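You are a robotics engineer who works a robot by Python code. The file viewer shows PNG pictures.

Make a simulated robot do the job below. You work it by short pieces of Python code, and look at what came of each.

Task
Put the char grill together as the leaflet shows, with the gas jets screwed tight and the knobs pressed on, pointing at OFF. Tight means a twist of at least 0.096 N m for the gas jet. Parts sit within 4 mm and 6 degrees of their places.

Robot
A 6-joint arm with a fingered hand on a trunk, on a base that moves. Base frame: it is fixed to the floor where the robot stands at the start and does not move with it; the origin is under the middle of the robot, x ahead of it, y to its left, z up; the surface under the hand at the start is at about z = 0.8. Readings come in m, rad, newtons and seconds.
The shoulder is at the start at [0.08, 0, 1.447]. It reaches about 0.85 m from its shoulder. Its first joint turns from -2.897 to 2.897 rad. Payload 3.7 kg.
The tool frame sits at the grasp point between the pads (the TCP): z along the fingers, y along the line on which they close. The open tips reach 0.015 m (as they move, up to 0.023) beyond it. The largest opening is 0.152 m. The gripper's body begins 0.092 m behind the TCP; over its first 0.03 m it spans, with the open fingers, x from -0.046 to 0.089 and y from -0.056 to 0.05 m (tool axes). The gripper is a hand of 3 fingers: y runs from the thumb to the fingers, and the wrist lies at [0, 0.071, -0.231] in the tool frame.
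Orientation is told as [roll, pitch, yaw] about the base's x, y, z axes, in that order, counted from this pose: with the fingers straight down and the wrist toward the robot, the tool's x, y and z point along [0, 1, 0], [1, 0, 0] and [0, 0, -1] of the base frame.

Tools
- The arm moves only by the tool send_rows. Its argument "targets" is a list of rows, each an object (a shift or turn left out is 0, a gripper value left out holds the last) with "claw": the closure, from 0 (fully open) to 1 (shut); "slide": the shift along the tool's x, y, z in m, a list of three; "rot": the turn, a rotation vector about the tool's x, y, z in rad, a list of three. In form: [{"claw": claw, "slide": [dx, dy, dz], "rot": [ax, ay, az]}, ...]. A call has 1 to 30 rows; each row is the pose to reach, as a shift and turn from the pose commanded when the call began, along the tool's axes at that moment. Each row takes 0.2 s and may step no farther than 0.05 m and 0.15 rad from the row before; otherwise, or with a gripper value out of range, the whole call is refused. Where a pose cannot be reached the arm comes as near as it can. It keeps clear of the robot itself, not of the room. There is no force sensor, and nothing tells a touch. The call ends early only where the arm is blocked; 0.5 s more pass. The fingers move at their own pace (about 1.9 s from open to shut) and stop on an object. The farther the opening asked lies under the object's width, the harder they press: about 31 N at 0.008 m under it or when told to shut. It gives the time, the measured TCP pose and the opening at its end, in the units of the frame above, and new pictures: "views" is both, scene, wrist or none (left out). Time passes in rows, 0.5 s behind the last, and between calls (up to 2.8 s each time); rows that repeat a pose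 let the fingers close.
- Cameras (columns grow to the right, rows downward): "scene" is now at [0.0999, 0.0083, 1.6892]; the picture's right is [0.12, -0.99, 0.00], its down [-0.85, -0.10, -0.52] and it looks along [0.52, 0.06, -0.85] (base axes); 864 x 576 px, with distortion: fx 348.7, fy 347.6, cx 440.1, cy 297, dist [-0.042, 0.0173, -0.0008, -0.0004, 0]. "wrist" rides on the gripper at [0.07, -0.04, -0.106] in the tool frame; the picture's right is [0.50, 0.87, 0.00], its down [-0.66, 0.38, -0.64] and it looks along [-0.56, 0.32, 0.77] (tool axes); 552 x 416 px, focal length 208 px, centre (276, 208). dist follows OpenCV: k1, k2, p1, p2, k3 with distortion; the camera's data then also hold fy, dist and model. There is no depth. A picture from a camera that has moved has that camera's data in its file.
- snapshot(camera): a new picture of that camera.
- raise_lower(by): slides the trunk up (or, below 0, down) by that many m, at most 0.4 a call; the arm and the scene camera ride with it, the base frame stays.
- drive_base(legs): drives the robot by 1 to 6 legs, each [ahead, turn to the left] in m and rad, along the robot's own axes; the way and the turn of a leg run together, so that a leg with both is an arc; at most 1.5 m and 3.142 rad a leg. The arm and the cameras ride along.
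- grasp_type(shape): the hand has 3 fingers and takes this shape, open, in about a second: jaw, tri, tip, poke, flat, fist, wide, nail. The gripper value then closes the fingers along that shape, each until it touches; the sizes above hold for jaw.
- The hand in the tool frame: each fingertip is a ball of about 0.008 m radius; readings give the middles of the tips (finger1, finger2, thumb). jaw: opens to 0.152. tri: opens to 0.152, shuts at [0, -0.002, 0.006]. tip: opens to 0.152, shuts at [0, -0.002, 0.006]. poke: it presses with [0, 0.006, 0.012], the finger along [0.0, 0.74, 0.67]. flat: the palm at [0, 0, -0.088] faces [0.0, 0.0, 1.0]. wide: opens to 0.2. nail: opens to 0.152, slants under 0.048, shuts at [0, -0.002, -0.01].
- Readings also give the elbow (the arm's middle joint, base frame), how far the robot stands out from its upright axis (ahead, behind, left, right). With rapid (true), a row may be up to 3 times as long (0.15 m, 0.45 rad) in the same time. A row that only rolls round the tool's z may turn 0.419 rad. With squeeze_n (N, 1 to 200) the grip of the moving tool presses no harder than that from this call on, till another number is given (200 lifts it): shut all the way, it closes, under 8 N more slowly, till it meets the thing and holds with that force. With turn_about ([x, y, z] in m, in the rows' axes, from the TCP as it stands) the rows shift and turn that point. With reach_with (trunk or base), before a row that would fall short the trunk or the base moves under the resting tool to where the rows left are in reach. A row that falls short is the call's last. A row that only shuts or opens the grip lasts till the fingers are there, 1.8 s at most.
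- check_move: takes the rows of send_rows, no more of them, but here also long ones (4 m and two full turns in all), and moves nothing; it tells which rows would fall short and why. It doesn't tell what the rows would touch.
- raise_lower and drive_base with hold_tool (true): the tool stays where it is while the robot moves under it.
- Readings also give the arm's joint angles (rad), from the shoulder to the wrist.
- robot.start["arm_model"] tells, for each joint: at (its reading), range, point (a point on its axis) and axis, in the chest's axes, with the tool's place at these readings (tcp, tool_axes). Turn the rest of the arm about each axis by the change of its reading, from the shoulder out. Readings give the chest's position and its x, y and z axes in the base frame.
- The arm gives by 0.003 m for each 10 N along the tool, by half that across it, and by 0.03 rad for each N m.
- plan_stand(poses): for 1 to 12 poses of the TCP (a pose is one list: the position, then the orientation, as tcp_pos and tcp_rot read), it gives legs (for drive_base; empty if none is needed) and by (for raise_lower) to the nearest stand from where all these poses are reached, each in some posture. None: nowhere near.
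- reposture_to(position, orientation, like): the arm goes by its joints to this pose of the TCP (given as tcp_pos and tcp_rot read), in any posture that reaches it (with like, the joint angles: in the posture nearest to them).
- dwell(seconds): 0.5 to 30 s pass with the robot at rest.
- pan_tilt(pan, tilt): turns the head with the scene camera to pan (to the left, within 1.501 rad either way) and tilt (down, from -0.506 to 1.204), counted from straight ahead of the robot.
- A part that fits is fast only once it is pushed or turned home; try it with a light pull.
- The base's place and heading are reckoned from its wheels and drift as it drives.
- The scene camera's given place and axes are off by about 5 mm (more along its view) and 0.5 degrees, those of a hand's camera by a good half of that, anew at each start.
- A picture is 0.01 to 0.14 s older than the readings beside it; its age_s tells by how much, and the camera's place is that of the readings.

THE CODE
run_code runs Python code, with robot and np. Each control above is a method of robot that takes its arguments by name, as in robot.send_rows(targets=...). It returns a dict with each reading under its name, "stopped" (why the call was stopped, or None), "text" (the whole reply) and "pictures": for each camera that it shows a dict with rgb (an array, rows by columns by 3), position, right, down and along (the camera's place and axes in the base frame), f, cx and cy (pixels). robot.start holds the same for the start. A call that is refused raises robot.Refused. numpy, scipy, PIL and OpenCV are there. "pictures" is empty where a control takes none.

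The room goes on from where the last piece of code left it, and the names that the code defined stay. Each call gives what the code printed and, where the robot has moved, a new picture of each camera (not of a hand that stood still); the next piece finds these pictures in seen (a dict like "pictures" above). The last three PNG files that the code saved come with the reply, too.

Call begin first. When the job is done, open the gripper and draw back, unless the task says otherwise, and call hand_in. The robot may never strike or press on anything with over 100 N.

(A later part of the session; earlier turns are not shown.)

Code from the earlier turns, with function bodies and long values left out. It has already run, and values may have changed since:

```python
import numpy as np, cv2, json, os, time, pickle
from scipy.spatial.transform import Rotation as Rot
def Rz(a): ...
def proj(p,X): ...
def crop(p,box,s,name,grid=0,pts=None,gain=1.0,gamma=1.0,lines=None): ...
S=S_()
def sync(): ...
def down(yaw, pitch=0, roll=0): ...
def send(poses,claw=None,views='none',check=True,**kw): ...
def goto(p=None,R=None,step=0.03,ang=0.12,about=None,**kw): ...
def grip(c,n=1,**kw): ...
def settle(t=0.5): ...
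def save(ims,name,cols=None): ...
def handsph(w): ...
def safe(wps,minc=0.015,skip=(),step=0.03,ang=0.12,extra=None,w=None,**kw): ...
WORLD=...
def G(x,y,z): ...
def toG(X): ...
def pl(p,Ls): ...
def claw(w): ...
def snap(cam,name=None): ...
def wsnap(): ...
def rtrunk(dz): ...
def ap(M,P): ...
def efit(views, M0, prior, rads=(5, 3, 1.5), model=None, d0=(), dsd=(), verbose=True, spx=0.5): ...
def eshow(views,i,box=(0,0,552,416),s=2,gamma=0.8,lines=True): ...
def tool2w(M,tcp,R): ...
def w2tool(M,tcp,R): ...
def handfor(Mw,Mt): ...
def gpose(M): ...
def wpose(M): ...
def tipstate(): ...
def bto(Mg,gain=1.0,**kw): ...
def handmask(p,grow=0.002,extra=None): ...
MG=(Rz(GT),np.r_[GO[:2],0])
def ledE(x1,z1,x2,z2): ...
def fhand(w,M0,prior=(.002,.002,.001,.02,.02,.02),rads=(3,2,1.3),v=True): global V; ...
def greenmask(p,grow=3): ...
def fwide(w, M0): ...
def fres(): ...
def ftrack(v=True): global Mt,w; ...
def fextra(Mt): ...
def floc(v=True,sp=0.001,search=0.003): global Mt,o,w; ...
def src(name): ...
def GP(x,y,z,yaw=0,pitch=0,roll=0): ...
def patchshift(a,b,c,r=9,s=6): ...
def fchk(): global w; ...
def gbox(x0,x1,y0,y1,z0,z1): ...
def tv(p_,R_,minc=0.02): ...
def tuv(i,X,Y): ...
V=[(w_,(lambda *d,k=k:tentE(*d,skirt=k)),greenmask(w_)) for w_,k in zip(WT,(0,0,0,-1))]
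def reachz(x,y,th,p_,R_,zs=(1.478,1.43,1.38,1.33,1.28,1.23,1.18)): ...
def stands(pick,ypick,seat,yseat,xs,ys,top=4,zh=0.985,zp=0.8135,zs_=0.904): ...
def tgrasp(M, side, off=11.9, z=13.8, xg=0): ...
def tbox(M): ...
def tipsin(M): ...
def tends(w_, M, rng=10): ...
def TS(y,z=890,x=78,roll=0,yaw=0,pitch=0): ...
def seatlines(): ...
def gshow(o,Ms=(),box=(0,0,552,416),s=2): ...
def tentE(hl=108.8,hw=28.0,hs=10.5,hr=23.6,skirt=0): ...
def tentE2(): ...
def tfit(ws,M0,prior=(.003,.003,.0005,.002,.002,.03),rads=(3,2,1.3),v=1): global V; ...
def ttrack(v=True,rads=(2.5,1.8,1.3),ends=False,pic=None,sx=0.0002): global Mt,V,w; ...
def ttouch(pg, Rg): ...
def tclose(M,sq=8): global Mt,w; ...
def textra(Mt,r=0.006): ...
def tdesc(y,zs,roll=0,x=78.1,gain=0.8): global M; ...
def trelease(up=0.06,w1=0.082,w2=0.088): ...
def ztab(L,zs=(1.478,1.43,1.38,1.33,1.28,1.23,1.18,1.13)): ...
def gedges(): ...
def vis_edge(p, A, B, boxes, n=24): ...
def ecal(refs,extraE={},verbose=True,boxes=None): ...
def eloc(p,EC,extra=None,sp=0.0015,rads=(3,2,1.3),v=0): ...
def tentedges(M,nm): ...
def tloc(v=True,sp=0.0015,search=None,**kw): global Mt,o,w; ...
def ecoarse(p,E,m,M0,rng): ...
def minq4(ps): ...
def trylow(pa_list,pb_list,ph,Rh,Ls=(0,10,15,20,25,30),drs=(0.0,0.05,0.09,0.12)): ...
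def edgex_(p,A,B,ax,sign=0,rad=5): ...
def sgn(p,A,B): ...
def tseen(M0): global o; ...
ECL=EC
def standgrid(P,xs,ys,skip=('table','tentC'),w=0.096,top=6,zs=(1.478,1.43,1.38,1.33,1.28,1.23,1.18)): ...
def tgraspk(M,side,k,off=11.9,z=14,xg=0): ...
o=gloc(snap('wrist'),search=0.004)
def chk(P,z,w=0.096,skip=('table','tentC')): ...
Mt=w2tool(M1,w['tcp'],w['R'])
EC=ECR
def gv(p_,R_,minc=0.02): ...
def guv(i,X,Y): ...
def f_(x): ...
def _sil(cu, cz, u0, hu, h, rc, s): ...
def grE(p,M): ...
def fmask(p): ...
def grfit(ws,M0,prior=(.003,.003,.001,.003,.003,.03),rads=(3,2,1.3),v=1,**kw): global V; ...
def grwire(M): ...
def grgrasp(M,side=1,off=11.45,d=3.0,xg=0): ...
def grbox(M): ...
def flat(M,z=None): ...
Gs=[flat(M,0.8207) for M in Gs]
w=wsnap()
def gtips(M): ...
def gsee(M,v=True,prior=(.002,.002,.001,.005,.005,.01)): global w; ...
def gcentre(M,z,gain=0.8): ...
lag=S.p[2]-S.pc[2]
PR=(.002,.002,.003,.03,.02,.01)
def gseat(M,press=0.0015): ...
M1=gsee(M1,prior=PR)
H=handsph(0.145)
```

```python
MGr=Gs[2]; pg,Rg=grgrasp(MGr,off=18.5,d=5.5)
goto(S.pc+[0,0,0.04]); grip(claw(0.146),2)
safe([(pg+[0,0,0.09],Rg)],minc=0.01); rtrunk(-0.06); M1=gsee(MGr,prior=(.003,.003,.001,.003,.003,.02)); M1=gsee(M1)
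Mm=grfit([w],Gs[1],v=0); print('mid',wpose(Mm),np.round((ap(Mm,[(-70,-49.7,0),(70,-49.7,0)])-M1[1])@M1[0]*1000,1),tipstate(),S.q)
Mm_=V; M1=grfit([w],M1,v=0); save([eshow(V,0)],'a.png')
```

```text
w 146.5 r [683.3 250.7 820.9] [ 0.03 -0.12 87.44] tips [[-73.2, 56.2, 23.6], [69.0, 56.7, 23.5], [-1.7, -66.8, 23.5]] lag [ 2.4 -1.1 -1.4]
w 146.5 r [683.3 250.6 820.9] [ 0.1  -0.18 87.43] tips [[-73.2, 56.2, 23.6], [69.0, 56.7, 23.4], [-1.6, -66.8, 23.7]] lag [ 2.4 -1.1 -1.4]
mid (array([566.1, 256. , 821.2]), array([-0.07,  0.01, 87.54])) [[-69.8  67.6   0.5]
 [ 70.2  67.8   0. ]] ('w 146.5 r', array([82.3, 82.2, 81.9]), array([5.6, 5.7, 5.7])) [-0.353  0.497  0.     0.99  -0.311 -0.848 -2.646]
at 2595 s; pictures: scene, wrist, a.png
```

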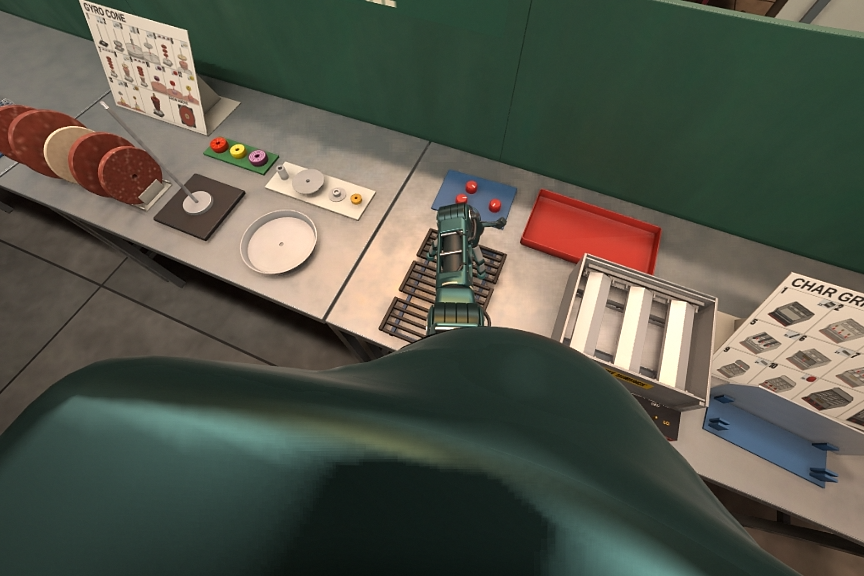

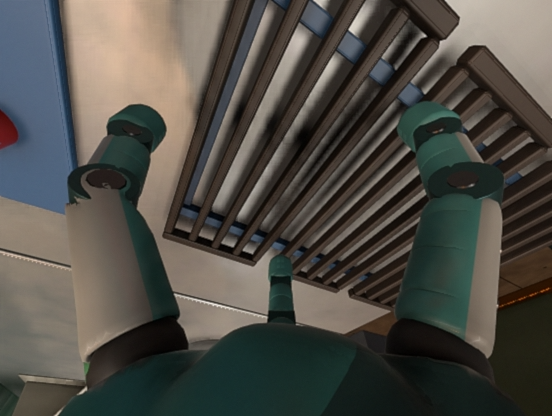

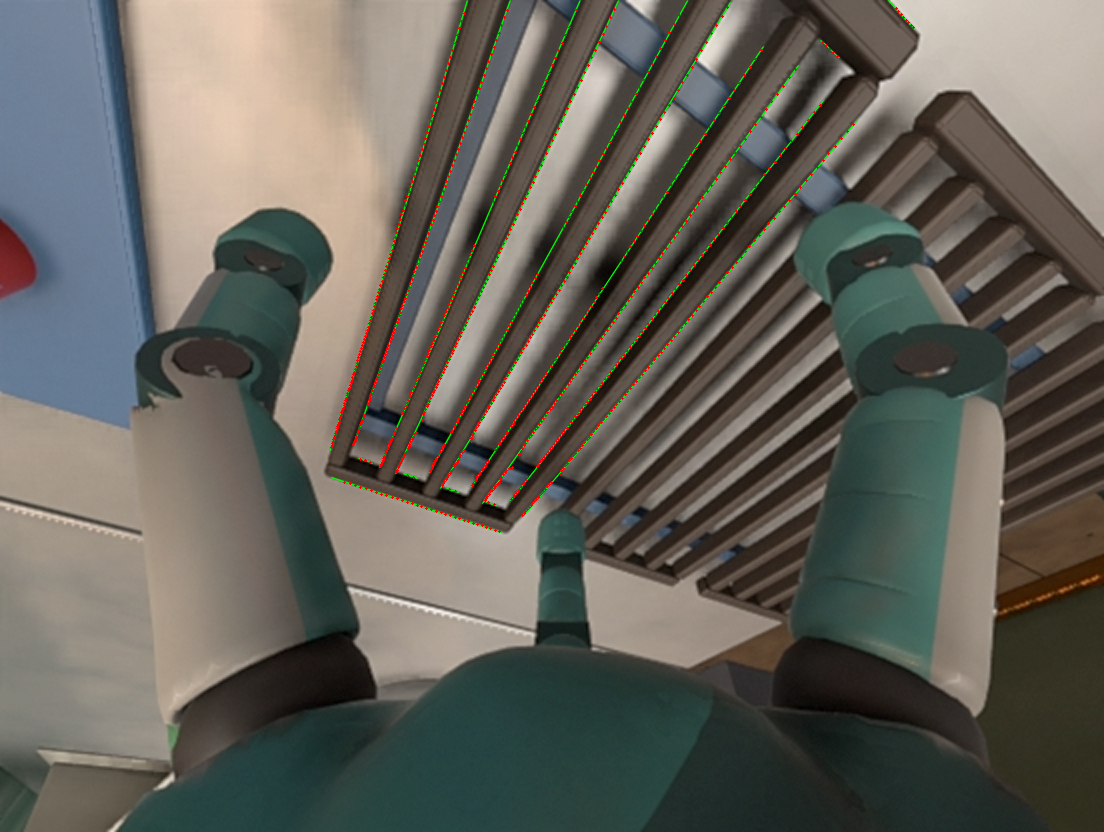

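```python
def gaim(M,yp,z,gain=0.8):
    t=gtips(M); ey=(t[0,1]+t[1,1])/2-yp; ex=t[:,0].mean(); ez=t[:,2].mean()-z
    goto(S.pc-M[0]@np.array([ex*gain,ey*gain,ez])/1000,step=0.004)
grip(claw(0.141),2); M1=gsee(M1,v=False)
for z in (11,8): gaim(M1,58.7,z); M1=gsee(M1)
for z in (2,-2,-5.5):
    gaim(M1,58.7,z,0.5 if z>0 else 0.3); M1=gsee(M1)
    if S.p[2]-S.pc[2]>0.003: raise RuntimeError('blocked')
grip(1,3,squeeze_n=8); M1=gsee(M1); grip(1,2,squeeze_n=16); M1=gsee(M1); print(tipstate())
goto(S.pc+[0,0,0.005],step=0.002); M1=gsee(M1,prior=PR); print(tipstate())
settle(3); M1=gsee(M1,prior=PR); print(tipstate())
save([eshow(V,0)],'a.png')
```

```text
w 140.3 r [683.2 250.6 820.9] [ 0.15 -0.23 87.41] tips [[-68.0, 57.1, 11.4], [68.1, 56.6, 10.9], [-0.1, -60.2, 11.3]] lag [ 2.9 -1.3 -0.4]
w 140.2 r [683.3 249.1 821.4] [ 0.17 -0.19 87.4 ] tips [[-69.3, 60.2, 8.2], [66.8, 59.8, 7.6], [-1.4, -57.1, 8.1]] lag [ 1.  -3.5 -0.4]
w 140.2 r [682.8 249.6 820.2] [ 0.22 -0.21 87.43] tips [[-68.6, 58.8, 2.9], [67.5, 58.2, 2.4], [-0.8, -58.6, 2.9]] lag [ 1.4 -4.  -0.3]
w 140.2 r [683.4 249.6 820.7] [ 0.25 -0.19 87.38] tips [[-67.0, 59.1, -2.0], [69.1, 58.9, -2.6], [1.0, -58.0, -1.9]] lag [ 2.3 -2.5 -0.1]
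w 140.3 r [683.1 250.2 820.4] [ 0.31 -0.17 87.34] tips [[-68.1, 59.3, -4.7], [68.0, 59.1, -5.3], [0.0, -57.8, -4.8]] lag [ 1.1 -2.  -0.3]
w 130.7 r [683.3 249.5 821. ] [ 0.33 -0.06 87.35] tips [[-63.6, 59.4, -5.5], [60.9, 57.0, -5.0], [1.0, -56.6, -5.2]] lag [ 0.7 -1.9  0. ]
w 122.1 r [685.2 248.8 821.1] [ 0.32 -0.2  86.71] tips [[-56.3, 55.4, -6.3], [54.2, 55.7, -5.8], [0.6, -56.0, -4.0]] lag [ 0.5 -2.2  0.2]
('w 122.1 r', array([64.7, 62.7, 79.9]), array([7.6, 6.9, 5. ]))
w 120.0 r [685.9 246.2 817. ] [ 0.24 -1.62 85.84] tips [[-51.4, 51.4, 1.7], [56.3, 54.3, -0.2], [4.8, -58.1, 2.4]] lag [ 3.1 -1.2 -1.6]
('w 120.0 r', array([62.4, 61.9, 80. ]), array([8.1, 7. , 5.2]))
w 119.1 r [687.3 246.3 816.2] [ 4.13 -2.17 85.79] tips [[-52.5, 53.8, -0.2], [56.3, 55.6, -3.9], [4.9, -56.3, 6.8]] lag [ 3.  -0.9 -1.7]
('w 119.1 r', array([63.8, 61.9, 80. ]), array([7.5, 7. , 5.2]))
at 2606 s; pictures: scene, wrist, a.png
```

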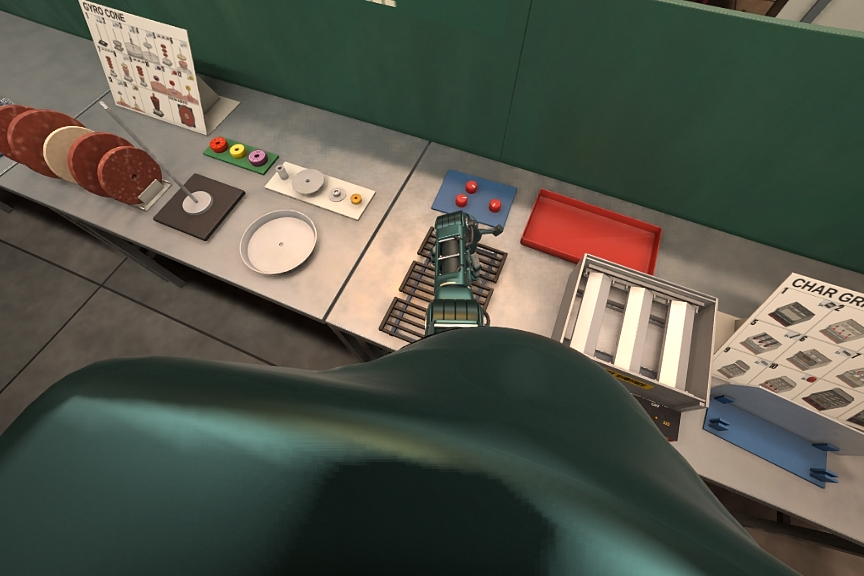

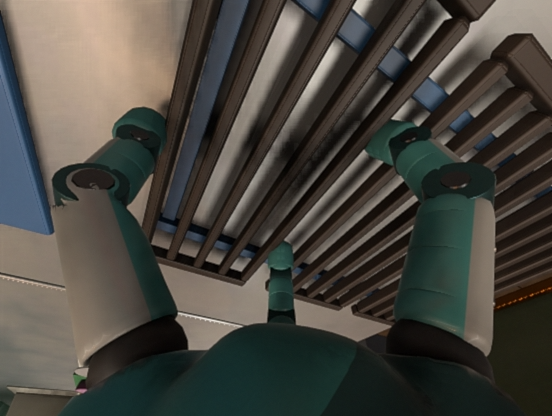

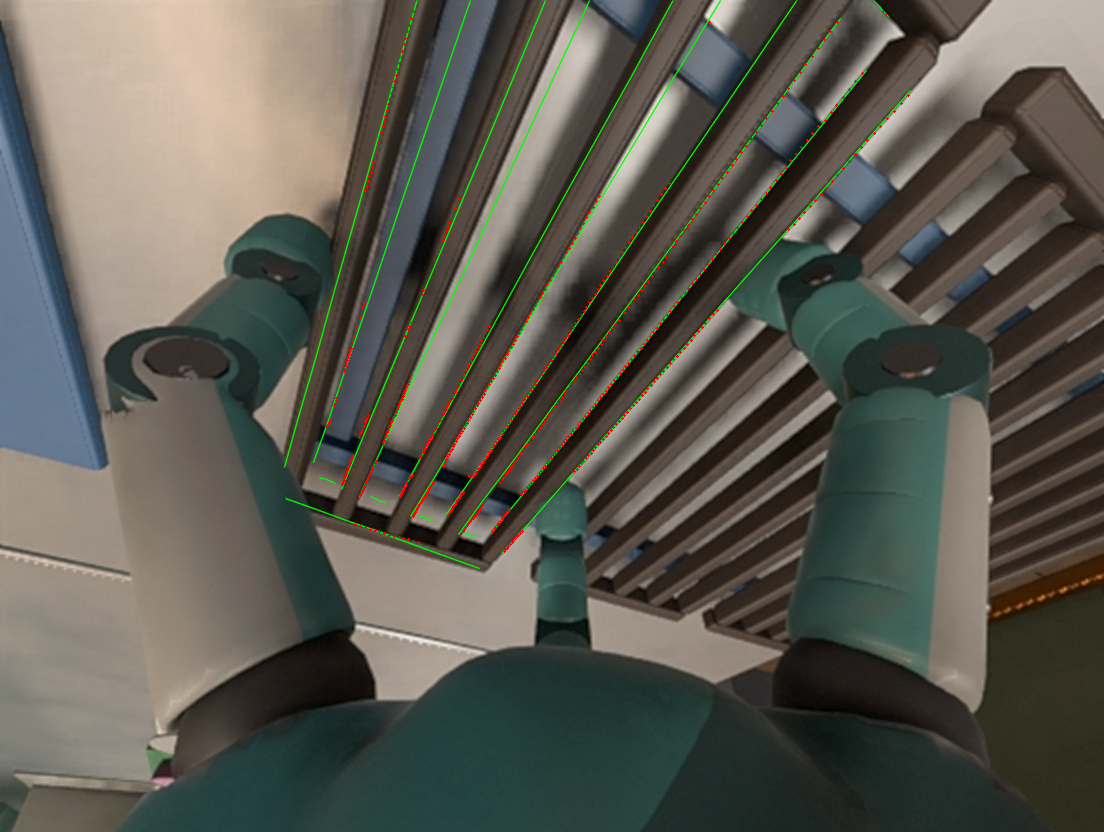

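```python
code='''
def grtrack(v=True,pic=None,wide=False,prior=(.001,.002,.002,.02,.015,.015)):
    global w,Mt,V
    w=wsnap() if pic is None else pic; w['hm']=handmask(w).astype(bool); M0=tool2w(Mt,w['tcp'],w['R']); best=None
    for dy,dz in ([(a,b) for a in (-3,0,3) for b in (-2,2)] if wide else [(0,0)]):
        M=grfit([w],(M0[0],ap(M0,(0,dy,dz))[0]),prior=prior,rads=(4,3,2,1.3) if wide else (2.5,1.8,1.3),v=0); n=sum(len(o_[2]) for o_ in efit.obs)
        if best is None or n>best[0]: best=(n,M)
    M=best[1]
    if wide: M=grfit([w],M,prior=prior,rads=(2,1.3),v=0)
    Mt=w2tool(M,w['tcp'],w['R']); grtrack.n=best[0]
    if v: print(tipstate()[0],*wpose(M),'tips',np.round((S.tips-Mt[1])@Mt[0]*1000,1).tolist(),'n',best[0],'lag',np.round((S.p-S.pc)*1000,1))
    return M
'''
open('lib36.py','w').write(code); exec(code)
Mt=w2tool((Rz(np.radians(86.3)),np.array([0.6875,0.2485,0.8245])),w['tcp'],w['R']); M1=grtrack(wide=True)
save([eshow(V,0)],'a.png')
settle(5); M1=grtrack(); settle(5); M1=grtrack()
```

```text
w 119.1 r [688.7 249.4 822.4] [ 0.25 -0.62 86.79] tips [[-54.9, 55.8, -4.1], [54.0, 56.1, -4.8], [0.6, -55.5, -3.0]] n 1049 lag [ 3.  -0.9 -1.7]
w 118.4 r [688.8 249.5 822.5] [ 0.44 -0.66 86.79] tips [[-54.8, 55.5, -4.1], [52.4, 55.8, -4.5], [0.6, -55.4, -3.0]] n 1044 lag [ 3.  -0.9 -1.7]
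w 117.7 r [688.7 249.4 822.6] [ 0.51 -0.54 86.78] tips [[-54.8, 55.5, -4.3], [52.4, 55.8, -4.5], [0.6, -55.5, -3.0]] n 1039 lag [ 3.  -0.9 -1.7]
at 2616 s; pictures: scene, wrist, a.png
```

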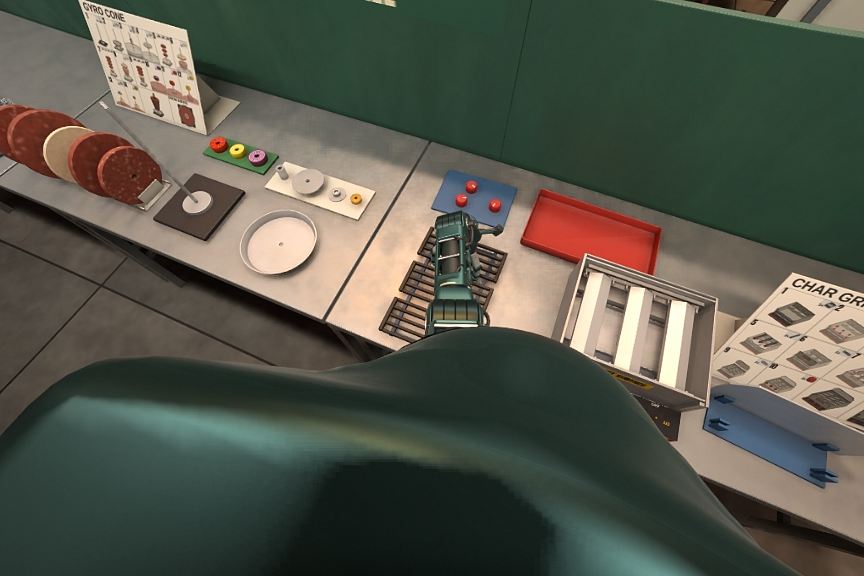

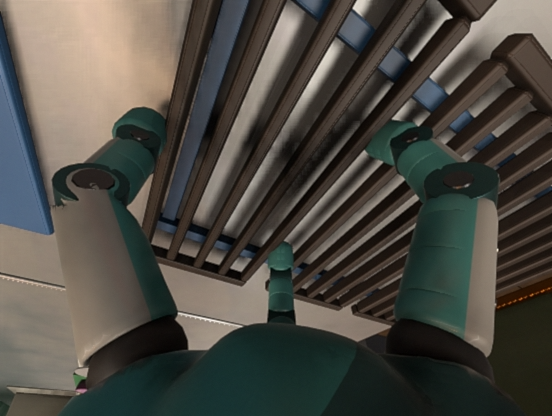

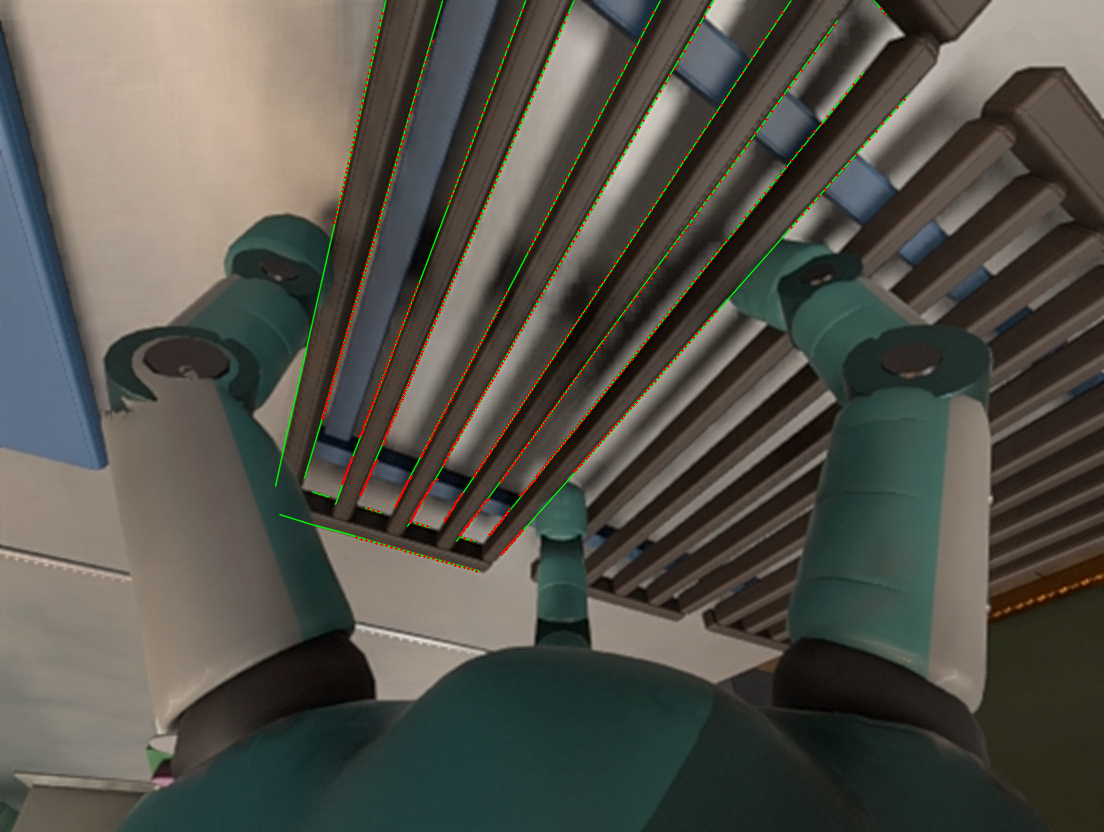

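```python
goto(S.pc+[0,0,0.010],step=0.003); M1=grtrack(); settle(2); M1=grtrack()
tz=((S.tips-Mt[1])@Mt[0])[:,2]*1000
code='''
def grextra(Mt,r=0.0075): return np.c_[ap(Mt,[(x,y,-5) for x in np.linspace(-113,113,24) for y in np.linspace(-45.8,45.8,9)]),np.full(216,r)]
def GS(y,z=927.3,x=77.85,roll=0,yaw=0,pitch=0): return GP(x,y,z,yaw,pitch,roll)
def grloc(v=True,sp=0.0015,**kw):
    global o,w,Mt
    w=snap('wrist'); o=eloc(w,EC,extra=grextra(Mt),sp=sp); grloc.used=[(e[1],len(e[2])) for e in efit.obs]; grloc.im=eshow(eloc.V,0)
    M=grtrack(v=False,pic=o,**kw); g=lambda P:np.round(toG(ap(M,P)[0])*1000,1)
    if v: print(o['F'],np.round(o['dx'][:3]*1000,1),'front',g((-117.8,0,0)),'rear',g((117.8,0,0)),'rot',gpose(M)[1],'\\n      ',tipstate()[0],'tips',np.round((S.tips-Mt[1])@Mt[0]*1000,1).tolist(),'n',grtrack.n,'lag %.1f'%((S.p[2]-S.pc[2])*1000))
    return M
'''
open('lib37.py','w').write(code); exec(code)
EC=dict(ECL); EC['fpL']=(np.array([-41.6,-151,933.6]),np.array([-41.6,151,933.6]),-1)
if tz.max()<-2:
    del WORLD['gr2']; GX=grextra(Mt); rtrunk(1.478-S.chest[2]); sync()
    ph,Rh=handfor(GS(78,972),Mt)
    safe([(np.r_[S.pc[:2],ph[2]+0.01],S.Rc),(np.array([0.64,0.07,ph[2]+0.01]),down(125)),(ph,Rh)],extra=GX,minc=0.015,step=0.02,ang=0.08); settle(); M=grloc(sp=0.002)
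    save([grloc.im],'a.png'); print(grloc.used)
```

```text
w 117.6 r [687.5 247.8 834.5] [ 0.36 -0.28 86.92] tips [[-54.8, 55.5, -4.5], [52.4, 55.7, -4.6], [0.5, -55.5, -2.9]] n 895 lag [ 1.6 -2.5 -0.8]
w 117.6 r [687.7 248.  834.6] [ 0.13 -0.27 86.9 ] tips [[-54.8, 55.5, -4.4], [52.4, 55.7, -4.5], [0.6, -55.5, -3.1]] n 908 lag [ 1.8 -2.4 -0.7]
['4 edges'] [ 0.6  1.  -0.8] front [-40.4  78.1 969. ] rear [195.2  77.7 969.5] rot [-0.27 -0.1  -0.08] 
       w 117.3 r tips [[-55.0, 55.6, -3.6], [53.2, 56.1, -4.6], [0.6, -55.3, -2.3]] n 1066 lag -1.0
[(0, 9), (2, 14), (3, 14), (7, 1)]
at 2627 s; pictures: scene, wrist, a.png
```

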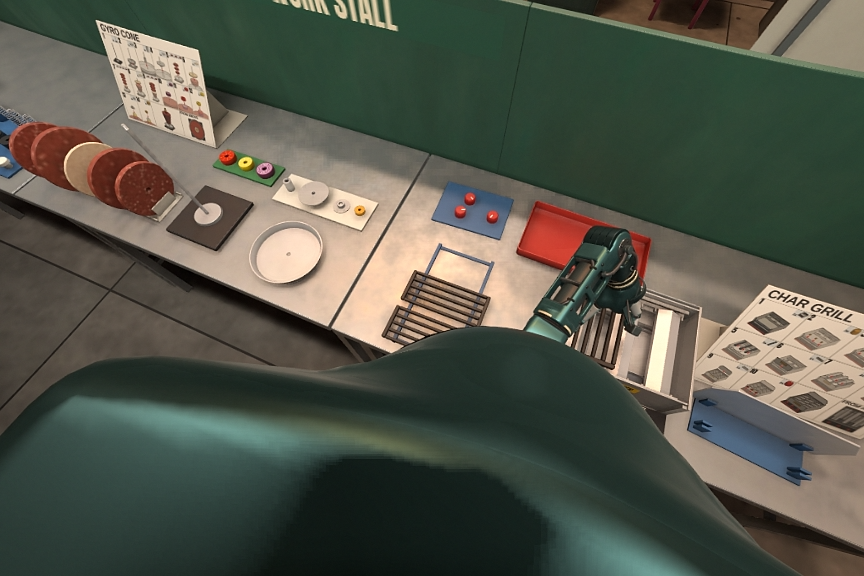

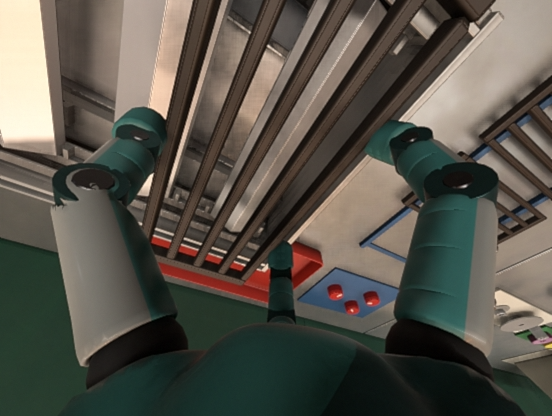

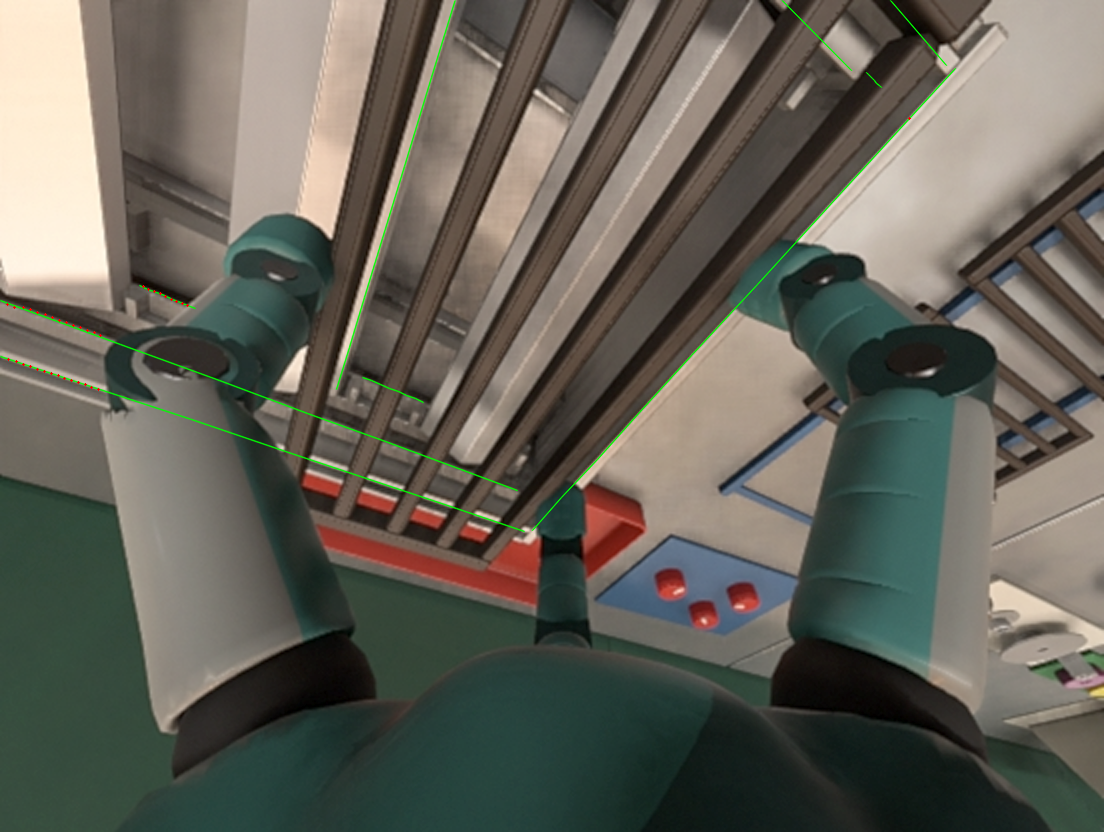

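```python
t=open('lib34.py').read().replace("m=greenmask(p)|handmask(p,extra=extra).astype(bool)","m=greenmask(p)|handmask(p,extra=extra).astype(bool)|(xm if xm is not None else False)").replace("rads=(3,2,1.3),v=0):","rads=(2.5,1.8,1.3),v=0,xm=None):")
open('lib34.py','w').write(t); exec(t)
code='''
def boxmask(p,M,boxes,grow=2):
    m=np.zeros(p['rgb'].shape[:2],np.uint8)
    for x0,x1,y0,y1,z0,z1 in boxes:
        n=max(1,int(max(x1-x0,y1-y0)/25))
        for i in range(n):
            a,b=i/n,(i+1)/n
            xs,ys=((x0+a*(x1-x0),x0+b*(x1-x0)),(y0,y1)) if x1-x0>y1-y0 else ((x0,x1),(y0+a*(y1-y0),y0+b*(y1-y0)))
            X=ap(M,[(x,y,z) for x in xs for y in ys for z in (z0,z1)])
            if ((X-p['position'])@p['along']).min()<0.015: continue
            U=np.clip(proj(p,X),-3000,3000); cv2.fillConvexPoly(m,cv2.convexHull(np.round(U).astype(np.int32)),1)
    return cv2.dilate(m,np.ones((2*grow+1,2*grow+1),np.uint8)).astype(bool)
GRB=[(-118,118,i*22.9-3.9,i*22.9+3.9,-10,0) for i in range(-2,3)]+[(-118,-107.6,-49.7,49.7,-10,0),(107.6,118,-49.7,49.7,-10,0)]
GRP=[]
def grloc(v=True,sp=0.0015,**kw):
    global o,w,Mt
    w=wsnap(); M=grtrack(v=False,pic=w,**kw); xm=boxmask(w,M,GRB,1)
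    for Mp in GRP: xm=xm|boxmask(w,Mp,GRB,3)
    o=eloc(w,EC,sp=sp,xm=xm); grloc.used=[(e[1],len(e[2])) for e in efit.obs]; grloc.im=eshow(eloc.V,0)
    M=tool2w(Mt,o['tcp'],o['R']); g=lambda P:np.round(toG(ap(M,P)[0])*1000,1)
    if v: print(o['F'],np.round(o['dx'][:3]*1000,1),'front',g((-117.8,0,0)),'rear',g((117.8,0,0)),'rot',gpose(M)[1],'\\n      ',tipstate()[0],'tips',np.round((S.tips-Mt[1])@Mt[0]*1000,1).tolist(),'n',grtrack.n,'lag %.1f'%((S.p[2]-S.pc[2])*1000))
    return M
def grdesc(y,zs,roll=0,x=77.85,gain=0.8):
    global M
    for z in zs:
        R0_=Mt[0].copy(); bto(GS(y,z,x=x,roll=roll),gain=gain,step=0.006); M=grloc()
        d=np.degrees(Rot.from_matrix(R0_.T@Mt[0]).as_rotvec())
        if abs(d[1])>0.7 or abs(d[2])>1 or S.p[2]-S.pc[2]>0.003: print('touch?',np.round(d,1)); return False
    return True
'''
open('lib38.py','w').write(code); exec(code)
M=grloc(sp=0.002); grdesc(78,(950,),gain=0.9); print(grloc.used)
save([grloc.im],'a.png'); save([crop(o,(400,0,540,100),8,None,gamma=0.7,lines=pl(o,seatlines()))],'b.png')
```

```text
['7 edges'] [-0.3  0.9 -0.2] front [-41.3  77.8 969.5] rear [194.3  77.7 970.2] rot [-0.27 -0.19 -0.02] 
       w 117.3 r tips [[-55.0, 55.6, -3.6], [53.2, 56.1, -4.6], [0.6, -55.3, -2.3]] n 1065 lag -1.0
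['7 edges'] [-0.   0.6  0.5] front [-39.5  78.4 950.5] rear [196.1  78.5 950.8] rot [ 0.45 -0.08  0.03] 
       w 117.2 r tips [[-54.9, 55.6, -3.6], [53.3, 56.2, -4.7], [0.7, -55.3, -2.2]] n 1080 lag -1.6
[(0, 9), (1, 5), (2, 29), (3, 18), (6, 11), (7, 68), (9, 11)]
at 2630 s; pictures: scene, wrist, a.png, b.png
```

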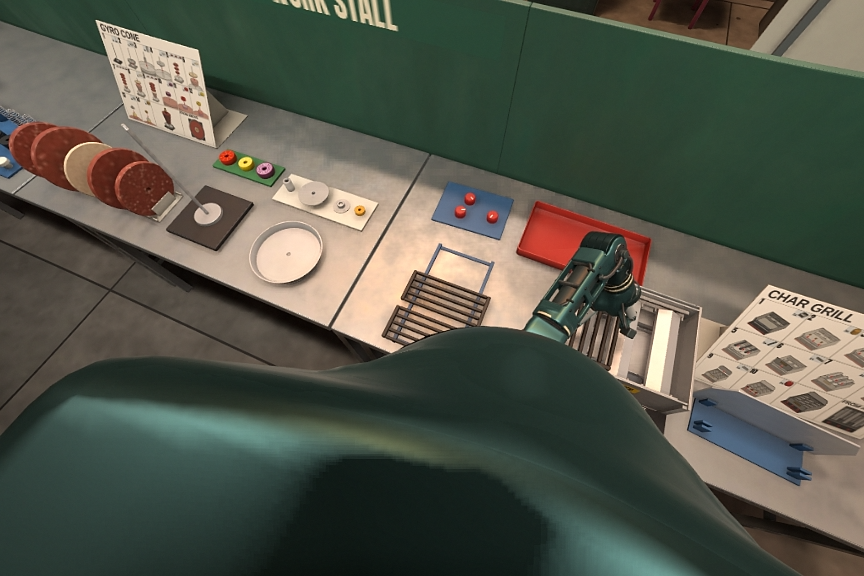

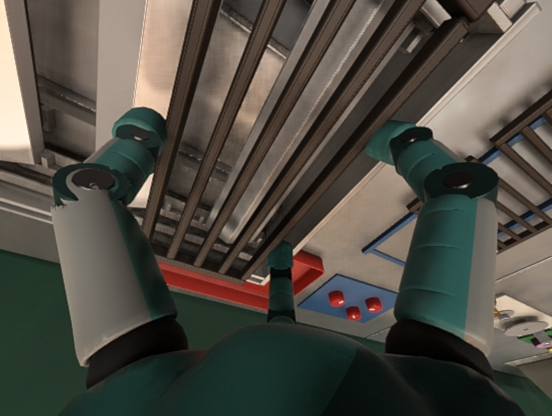

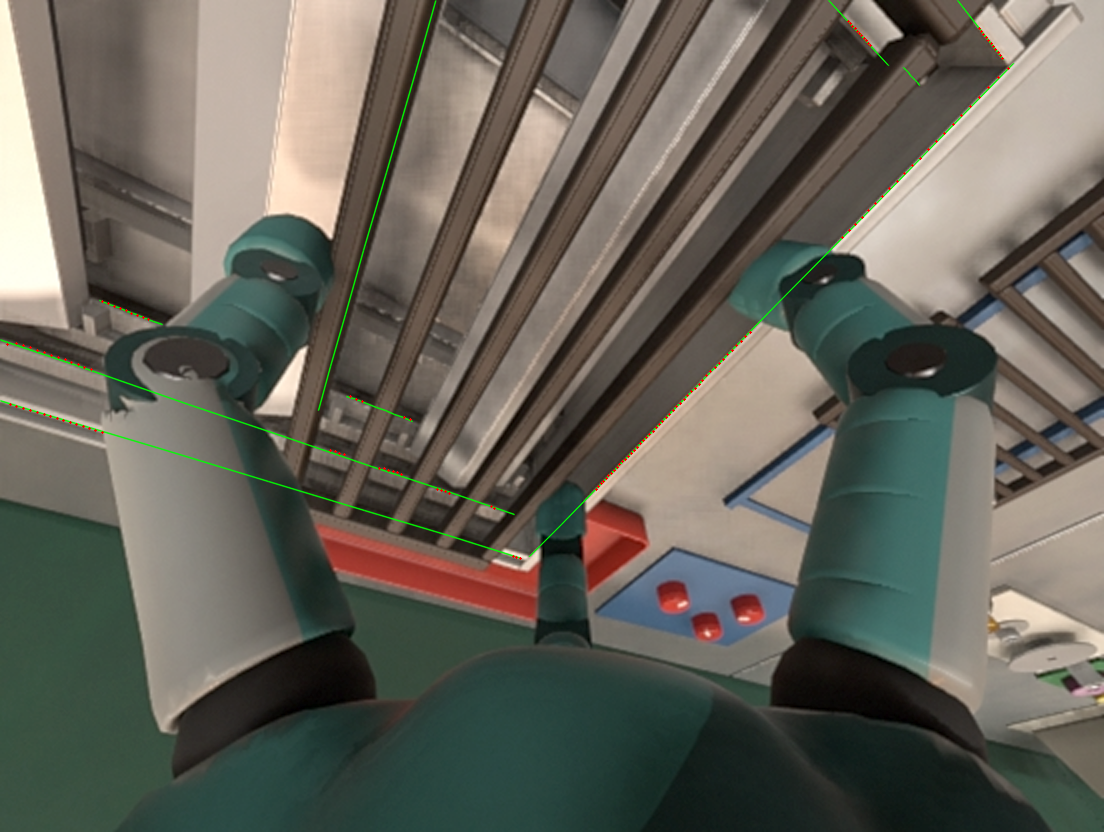

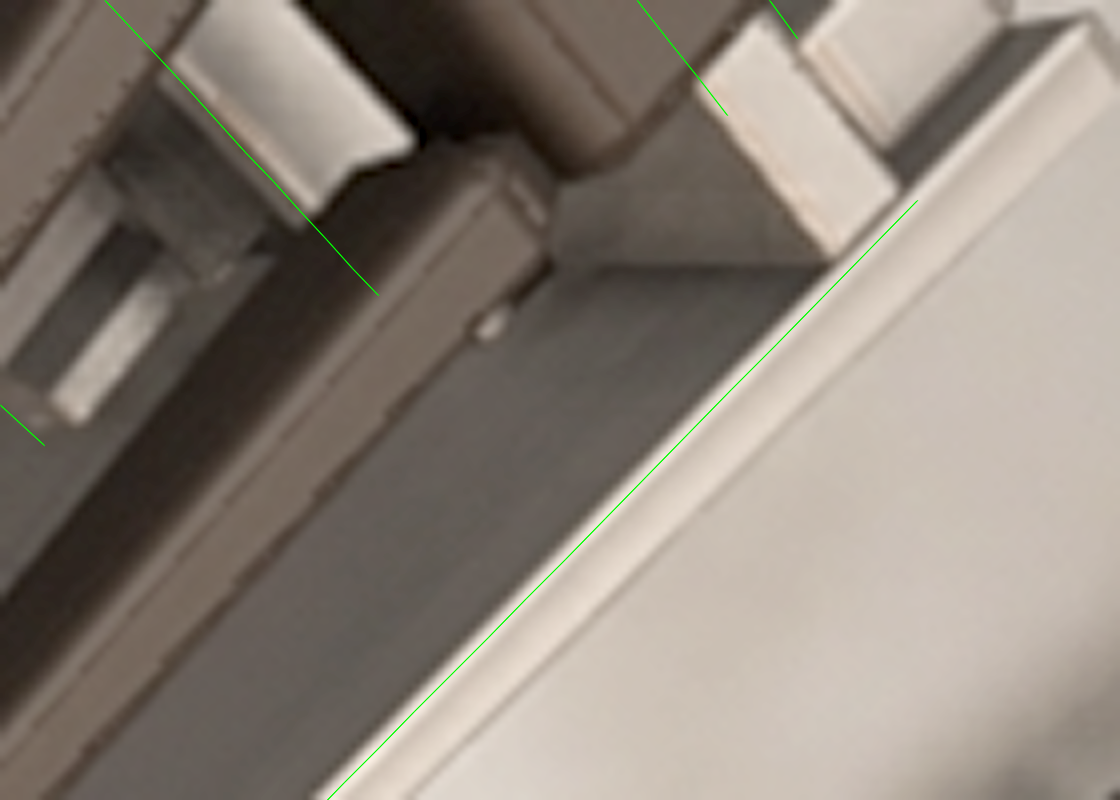

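```python
if grdesc(78,(942,935,930),x=77.9,gain=0.6):
    for i in range(4):
        z0=M[1][2]; goto(S.pc+[0,0,-0.002]); M=grloc()
        if z0-M[1][2]<0.0007 and S.p[2]-S.pc[2]>0: break
```

```text
['8 edges'] [0.3 0.7 1.4] front [-39.6  77.5 942.3] rear [196.   77.9 942.2] rot [0.33 0.02 0.09] 
       w 117.2 r tips [[-54.9, 55.6, -3.5], [53.3, 56.1, -4.6], [0.7, -55.3, -2.2]] n 1077 lag -1.4
['7 edges'] [0.2 1.7 0.6] front [-39.7  78.7 934.5] rear [195.9  78.9 932.7] rot [0.02 0.42 0.05] 
       w 117.2 r tips [[-55.0, 55.6, -3.6], [53.2, 56.1, -4.4], [0.5, -55.3, -2.1]] n 1034 lag -1.4
['7 edges'] [0.  0.1 0.5] front [-40.3  78.  931.1] rear [195.2  77.7 930. ] rot [-0.24  0.25 -0.08] 
       w 117.2 r tips [[-54.9, 55.6, -3.5], [53.3, 56.1, -4.2], [0.6, -55.3, -2.2]] n 1036 lag -1.5
['8 edges'] [0.7 0.2 0.7] front [-40.8  78.2 929.4] rear [194.8  78.3 929.3] rot [-0.29  0.04  0.03] 
       w 117.3 r tips [[-54.8, 54.9, -3.3], [53.4, 55.2, -3.7], [0.6, -55.3, -2.3]] n 1044 lag -0.1
['8 edges'] [1.  0.1 0.9] front [-40.6  77.9 929.8] rear [195.   78.2 929. ] rot [-0.2   0.18  0.07] 
       w 117.2 r tips [[-55.8, 56.0, -3.9], [52.7, 56.2, -3.7], [0.6, -55.3, -2.4]] n 1046 lag 1.7
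at 2634 s; pictures: scene, wrist
```

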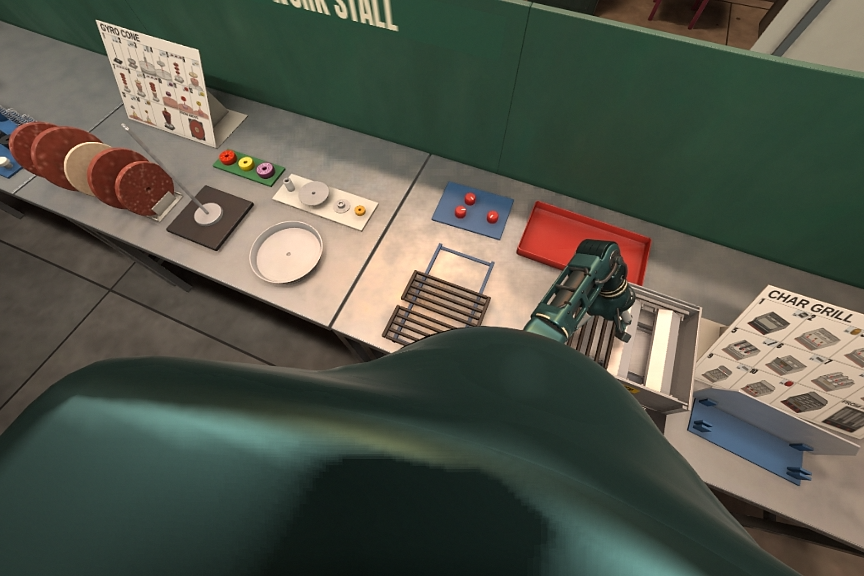

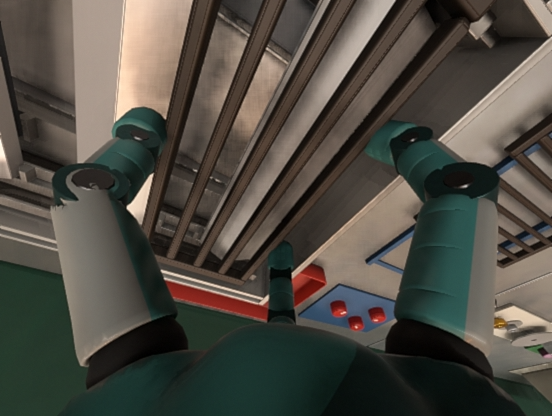

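```python
def grrelease(M,up=0.03):
    lag=S.p[2]-S.pc[2]
    if lag>0.0008: goto(S.pc+[0,0,lag-0.0005])
    grip(1,1,squeeze_n=3); off=((S.p-M[1])@M[0])[1]-0.0205
    send([(S.pc-M[0][:,1]*off*k/3,S.Rc) for k in (1,2,3)]+[(S.pc-M[0][:,1]*off,S.Rc)]*3,claw=claw(0.145)); print(tipstate())
    grip(claw(0.146),1,squeeze_n=200); goto(S.pc+[0,0,up],step=0.01); settle()
def grseen(M0,v=True):
    global Mt
    w_=wsnap(); Mt=w2tool(M0,w_['tcp'],w_['R']); return grloc(v=v,wide=True)
grrelease(M); M=grseen(M)
grip(claw(0.0755),2); pg,Rg=grgrasp(flat(M),d=-12); goto(pg,Rg); settle(); M=grseen(M); Mk=tool2w(Mt,w['tcp'],w['R'])
save([eshow(V,0)],'a.png') if False else None
Mk=gseat(Mk); Mt=w2tool(Mk,w['tcp'],w['R']); M=grloc()
```

```text
('w 144.6 r', array([79.8, 80.6, 81.6]), array([6.1, 5.7, 6.6]))
['8 edges'] [-0.2  1.4  0.1] front [-40.9  78.5 928.8] rear [194.7  77.4 929.6] rot [ 0.31 -0.18 -0.26] 
       w 145.1 r tips [[-70.8, 63.3, 24.5], [70.5, 64.5, 24.9], [2.5, -58.2, 24.7]] n 1025 lag -1.9
['7 edges'] [1.  1.6 0.1] front [-39.5  78.6 929.3] rear [196.1  77.8 928.1] rot [-0.17  0.29 -0.19] 
       w 74.9 r tips [[-43.0, 34.5, 13.0], [38.1, 34.6, 12.6], [-2.6, -34.9, 13.3]] n 848 lag 0.8
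w 74.5 r [ 583.5 -124.4  928.6] [ 0.05  0.27 -3.16] tips [[-40.6, 34.6, 3.6], [38.0, 33.8, 3.5], [-1.3, -34.9, 4.1]] lag [-3.3 -0.1  2.8]
['7 edges'] [1.5 1.4 0.2] front [-39.4  78.4 929.4] rear [196.2  77.9 928. ] rot [ 0.02  0.34 -0.14] 
       w 74.5 r tips [[-40.6, 34.6, 3.6], [38.0, 33.8, 3.5], [-1.3, -34.9, 4.1]] n 867 lag 2.8
at 2646 s; pictures: scene, wrist
```

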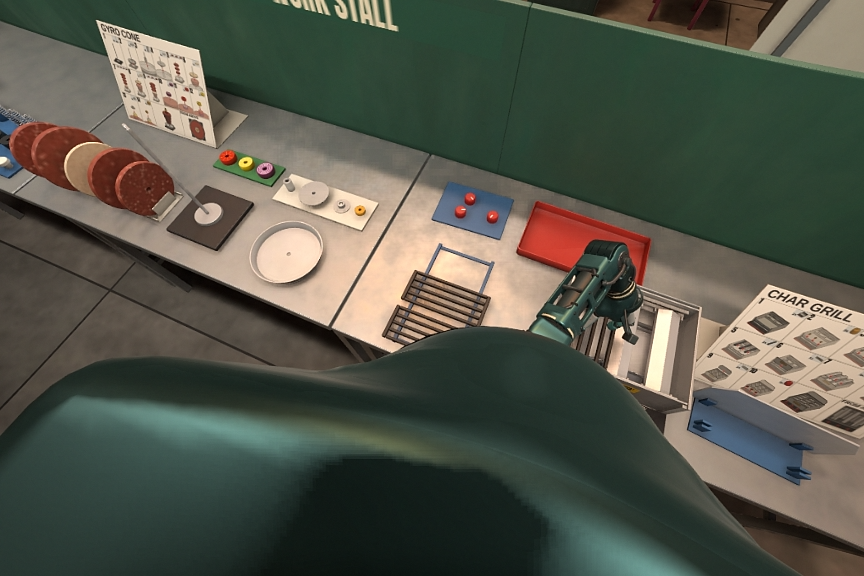

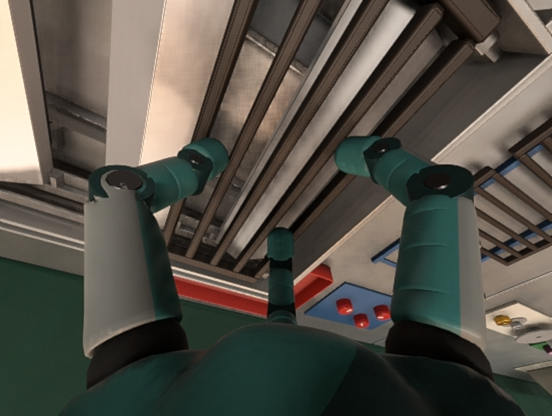

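```python
def grdrag(yt,n=8,tol=0.6):
    global M
    for i in range(n):
        e=yt-toG(M[1])[1]*1000
        if abs(e)<tol: break
        goto(S.pc+MG[0]@[0,np.clip(e*0.8,-7,7)/1000,0],step=0.002); M=grloc()
        if grtrack.n<600 or np.abs(((S.tips-Mt[1])@Mt[0])[:,2]).max()>0.0065: print('lost'); return False
    return True
goto(S.pc+[-0.001,0,0.0015]); M=grloc(); grdrag(102.3)
print(np.round((S.p-S.pc)*1000,1))
```

```text
['7 edges'] [1.5 1.5 0.1] front [-39.4  78.4 929.4] rear [196.2  77.9 928. ] rot [ 0.    0.34 -0.14] 
       w 74.8 r tips [[-40.7, 34.6, 3.4], [39.0, 34.4, 4.2], [-1.4, -34.9, 4.0]] n 863 lag 1.1
['8 edges'] [0.5 0.4 0.4] front [-39.4  84.8 929.4] rear [196.2  83.6 928.3] rot [-0.01  0.26 -0.29] 
       w 74.4 r tips [[-40.8, 34.7, 3.4], [37.6, 34.6, 3.9], [-1.5, -34.8, 4.2]] n 858 lag 0.6
['7 edges'] [-0.2  0.  -0.7] front [-39.2  91.1 929.4] rear [196.4  89.9 928.4] rot [ 0.05  0.26 -0.3 ] 
       w 74.9 r tips [[-42.0, 35.0, 2.4], [38.5, 34.1, 4.0], [-1.5, -34.8, 4.2]] n 856 lag 2.3
['7 edges'] [0.5 1.4 0.8] front [-38.8  97.2 929.6] rear [196.8  96.4 928.2] rot [ 0.08  0.35 -0.19] 
       w 75.2 r tips [[-42.0, 34.9, 2.5], [38.4, 34.0, 4.3], [-1.6, -34.9, 4.4]] n 826 lag 1.0
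['7 edges'] [0.2 1.1 0.9] front [-38.2 102.5 929.7] rear [197.4 101.4 927.8] rot [ 0.05  0.47 -0.26] 
       w 75.4 r tips [[-42.1, 34.9, 2.5], [38.4, 34.0, 4.3], [-1.6, -34.9, 4.5]] n 818 lag 0.8
[-0.1 -2.2  0.8]
at 2651 s; pictures: scene, wrist
```

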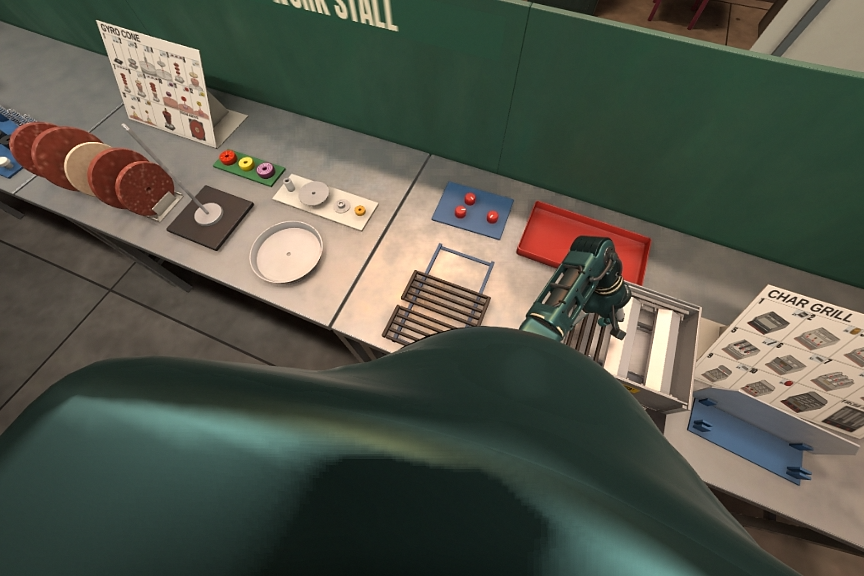

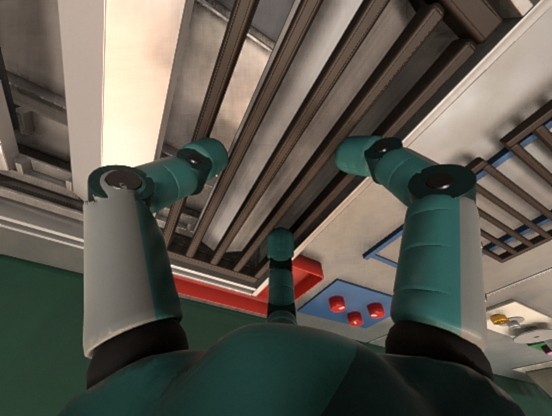

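```python
goto(S.pc+MG[0]@[-0.002,0,0],step=0.001); M=grloc()
def grleave(M,up=0.035):
    e=S.p-S.pc; goto(S.pc+[0.5*e[0],0.5*e[1],max(e[2],0)+0.001],step=0.001); goto(S.pc+[0,0,0.004],step=0.0015); goto(S.pc+[0,0,up],step=0.01); settle(); return grseen(M)
GL_=grleave(M); save([grloc.im],'a.png')
```

```text
['7 edges'] [0.3 1.1 0.9] front [-38.3 102.6 929.7] rear [197.3 101.5 927.8] rot [ 0.08  0.46 -0.26] 
       w 75.5 r tips [[-42.1, 34.8, 2.3], [38.4, 34.0, 4.2], [-1.6, -34.9, 4.6]] n 807 lag 0.7
['6 edges'] [0.2 1.5 0.4] front [-39.2  98.3 929.7] rear [196.4  97.1 928.6] rot [ 0.14  0.27 -0.29] 
       w 76.0 r tips [[-44.7, 38.3, 39.9], [36.1, 38.1, 40.5], [-4.1, -31.4, 40.8]] n 751 lag -2.2
at 2655 s; pictures: scene, wrist, a.png
```

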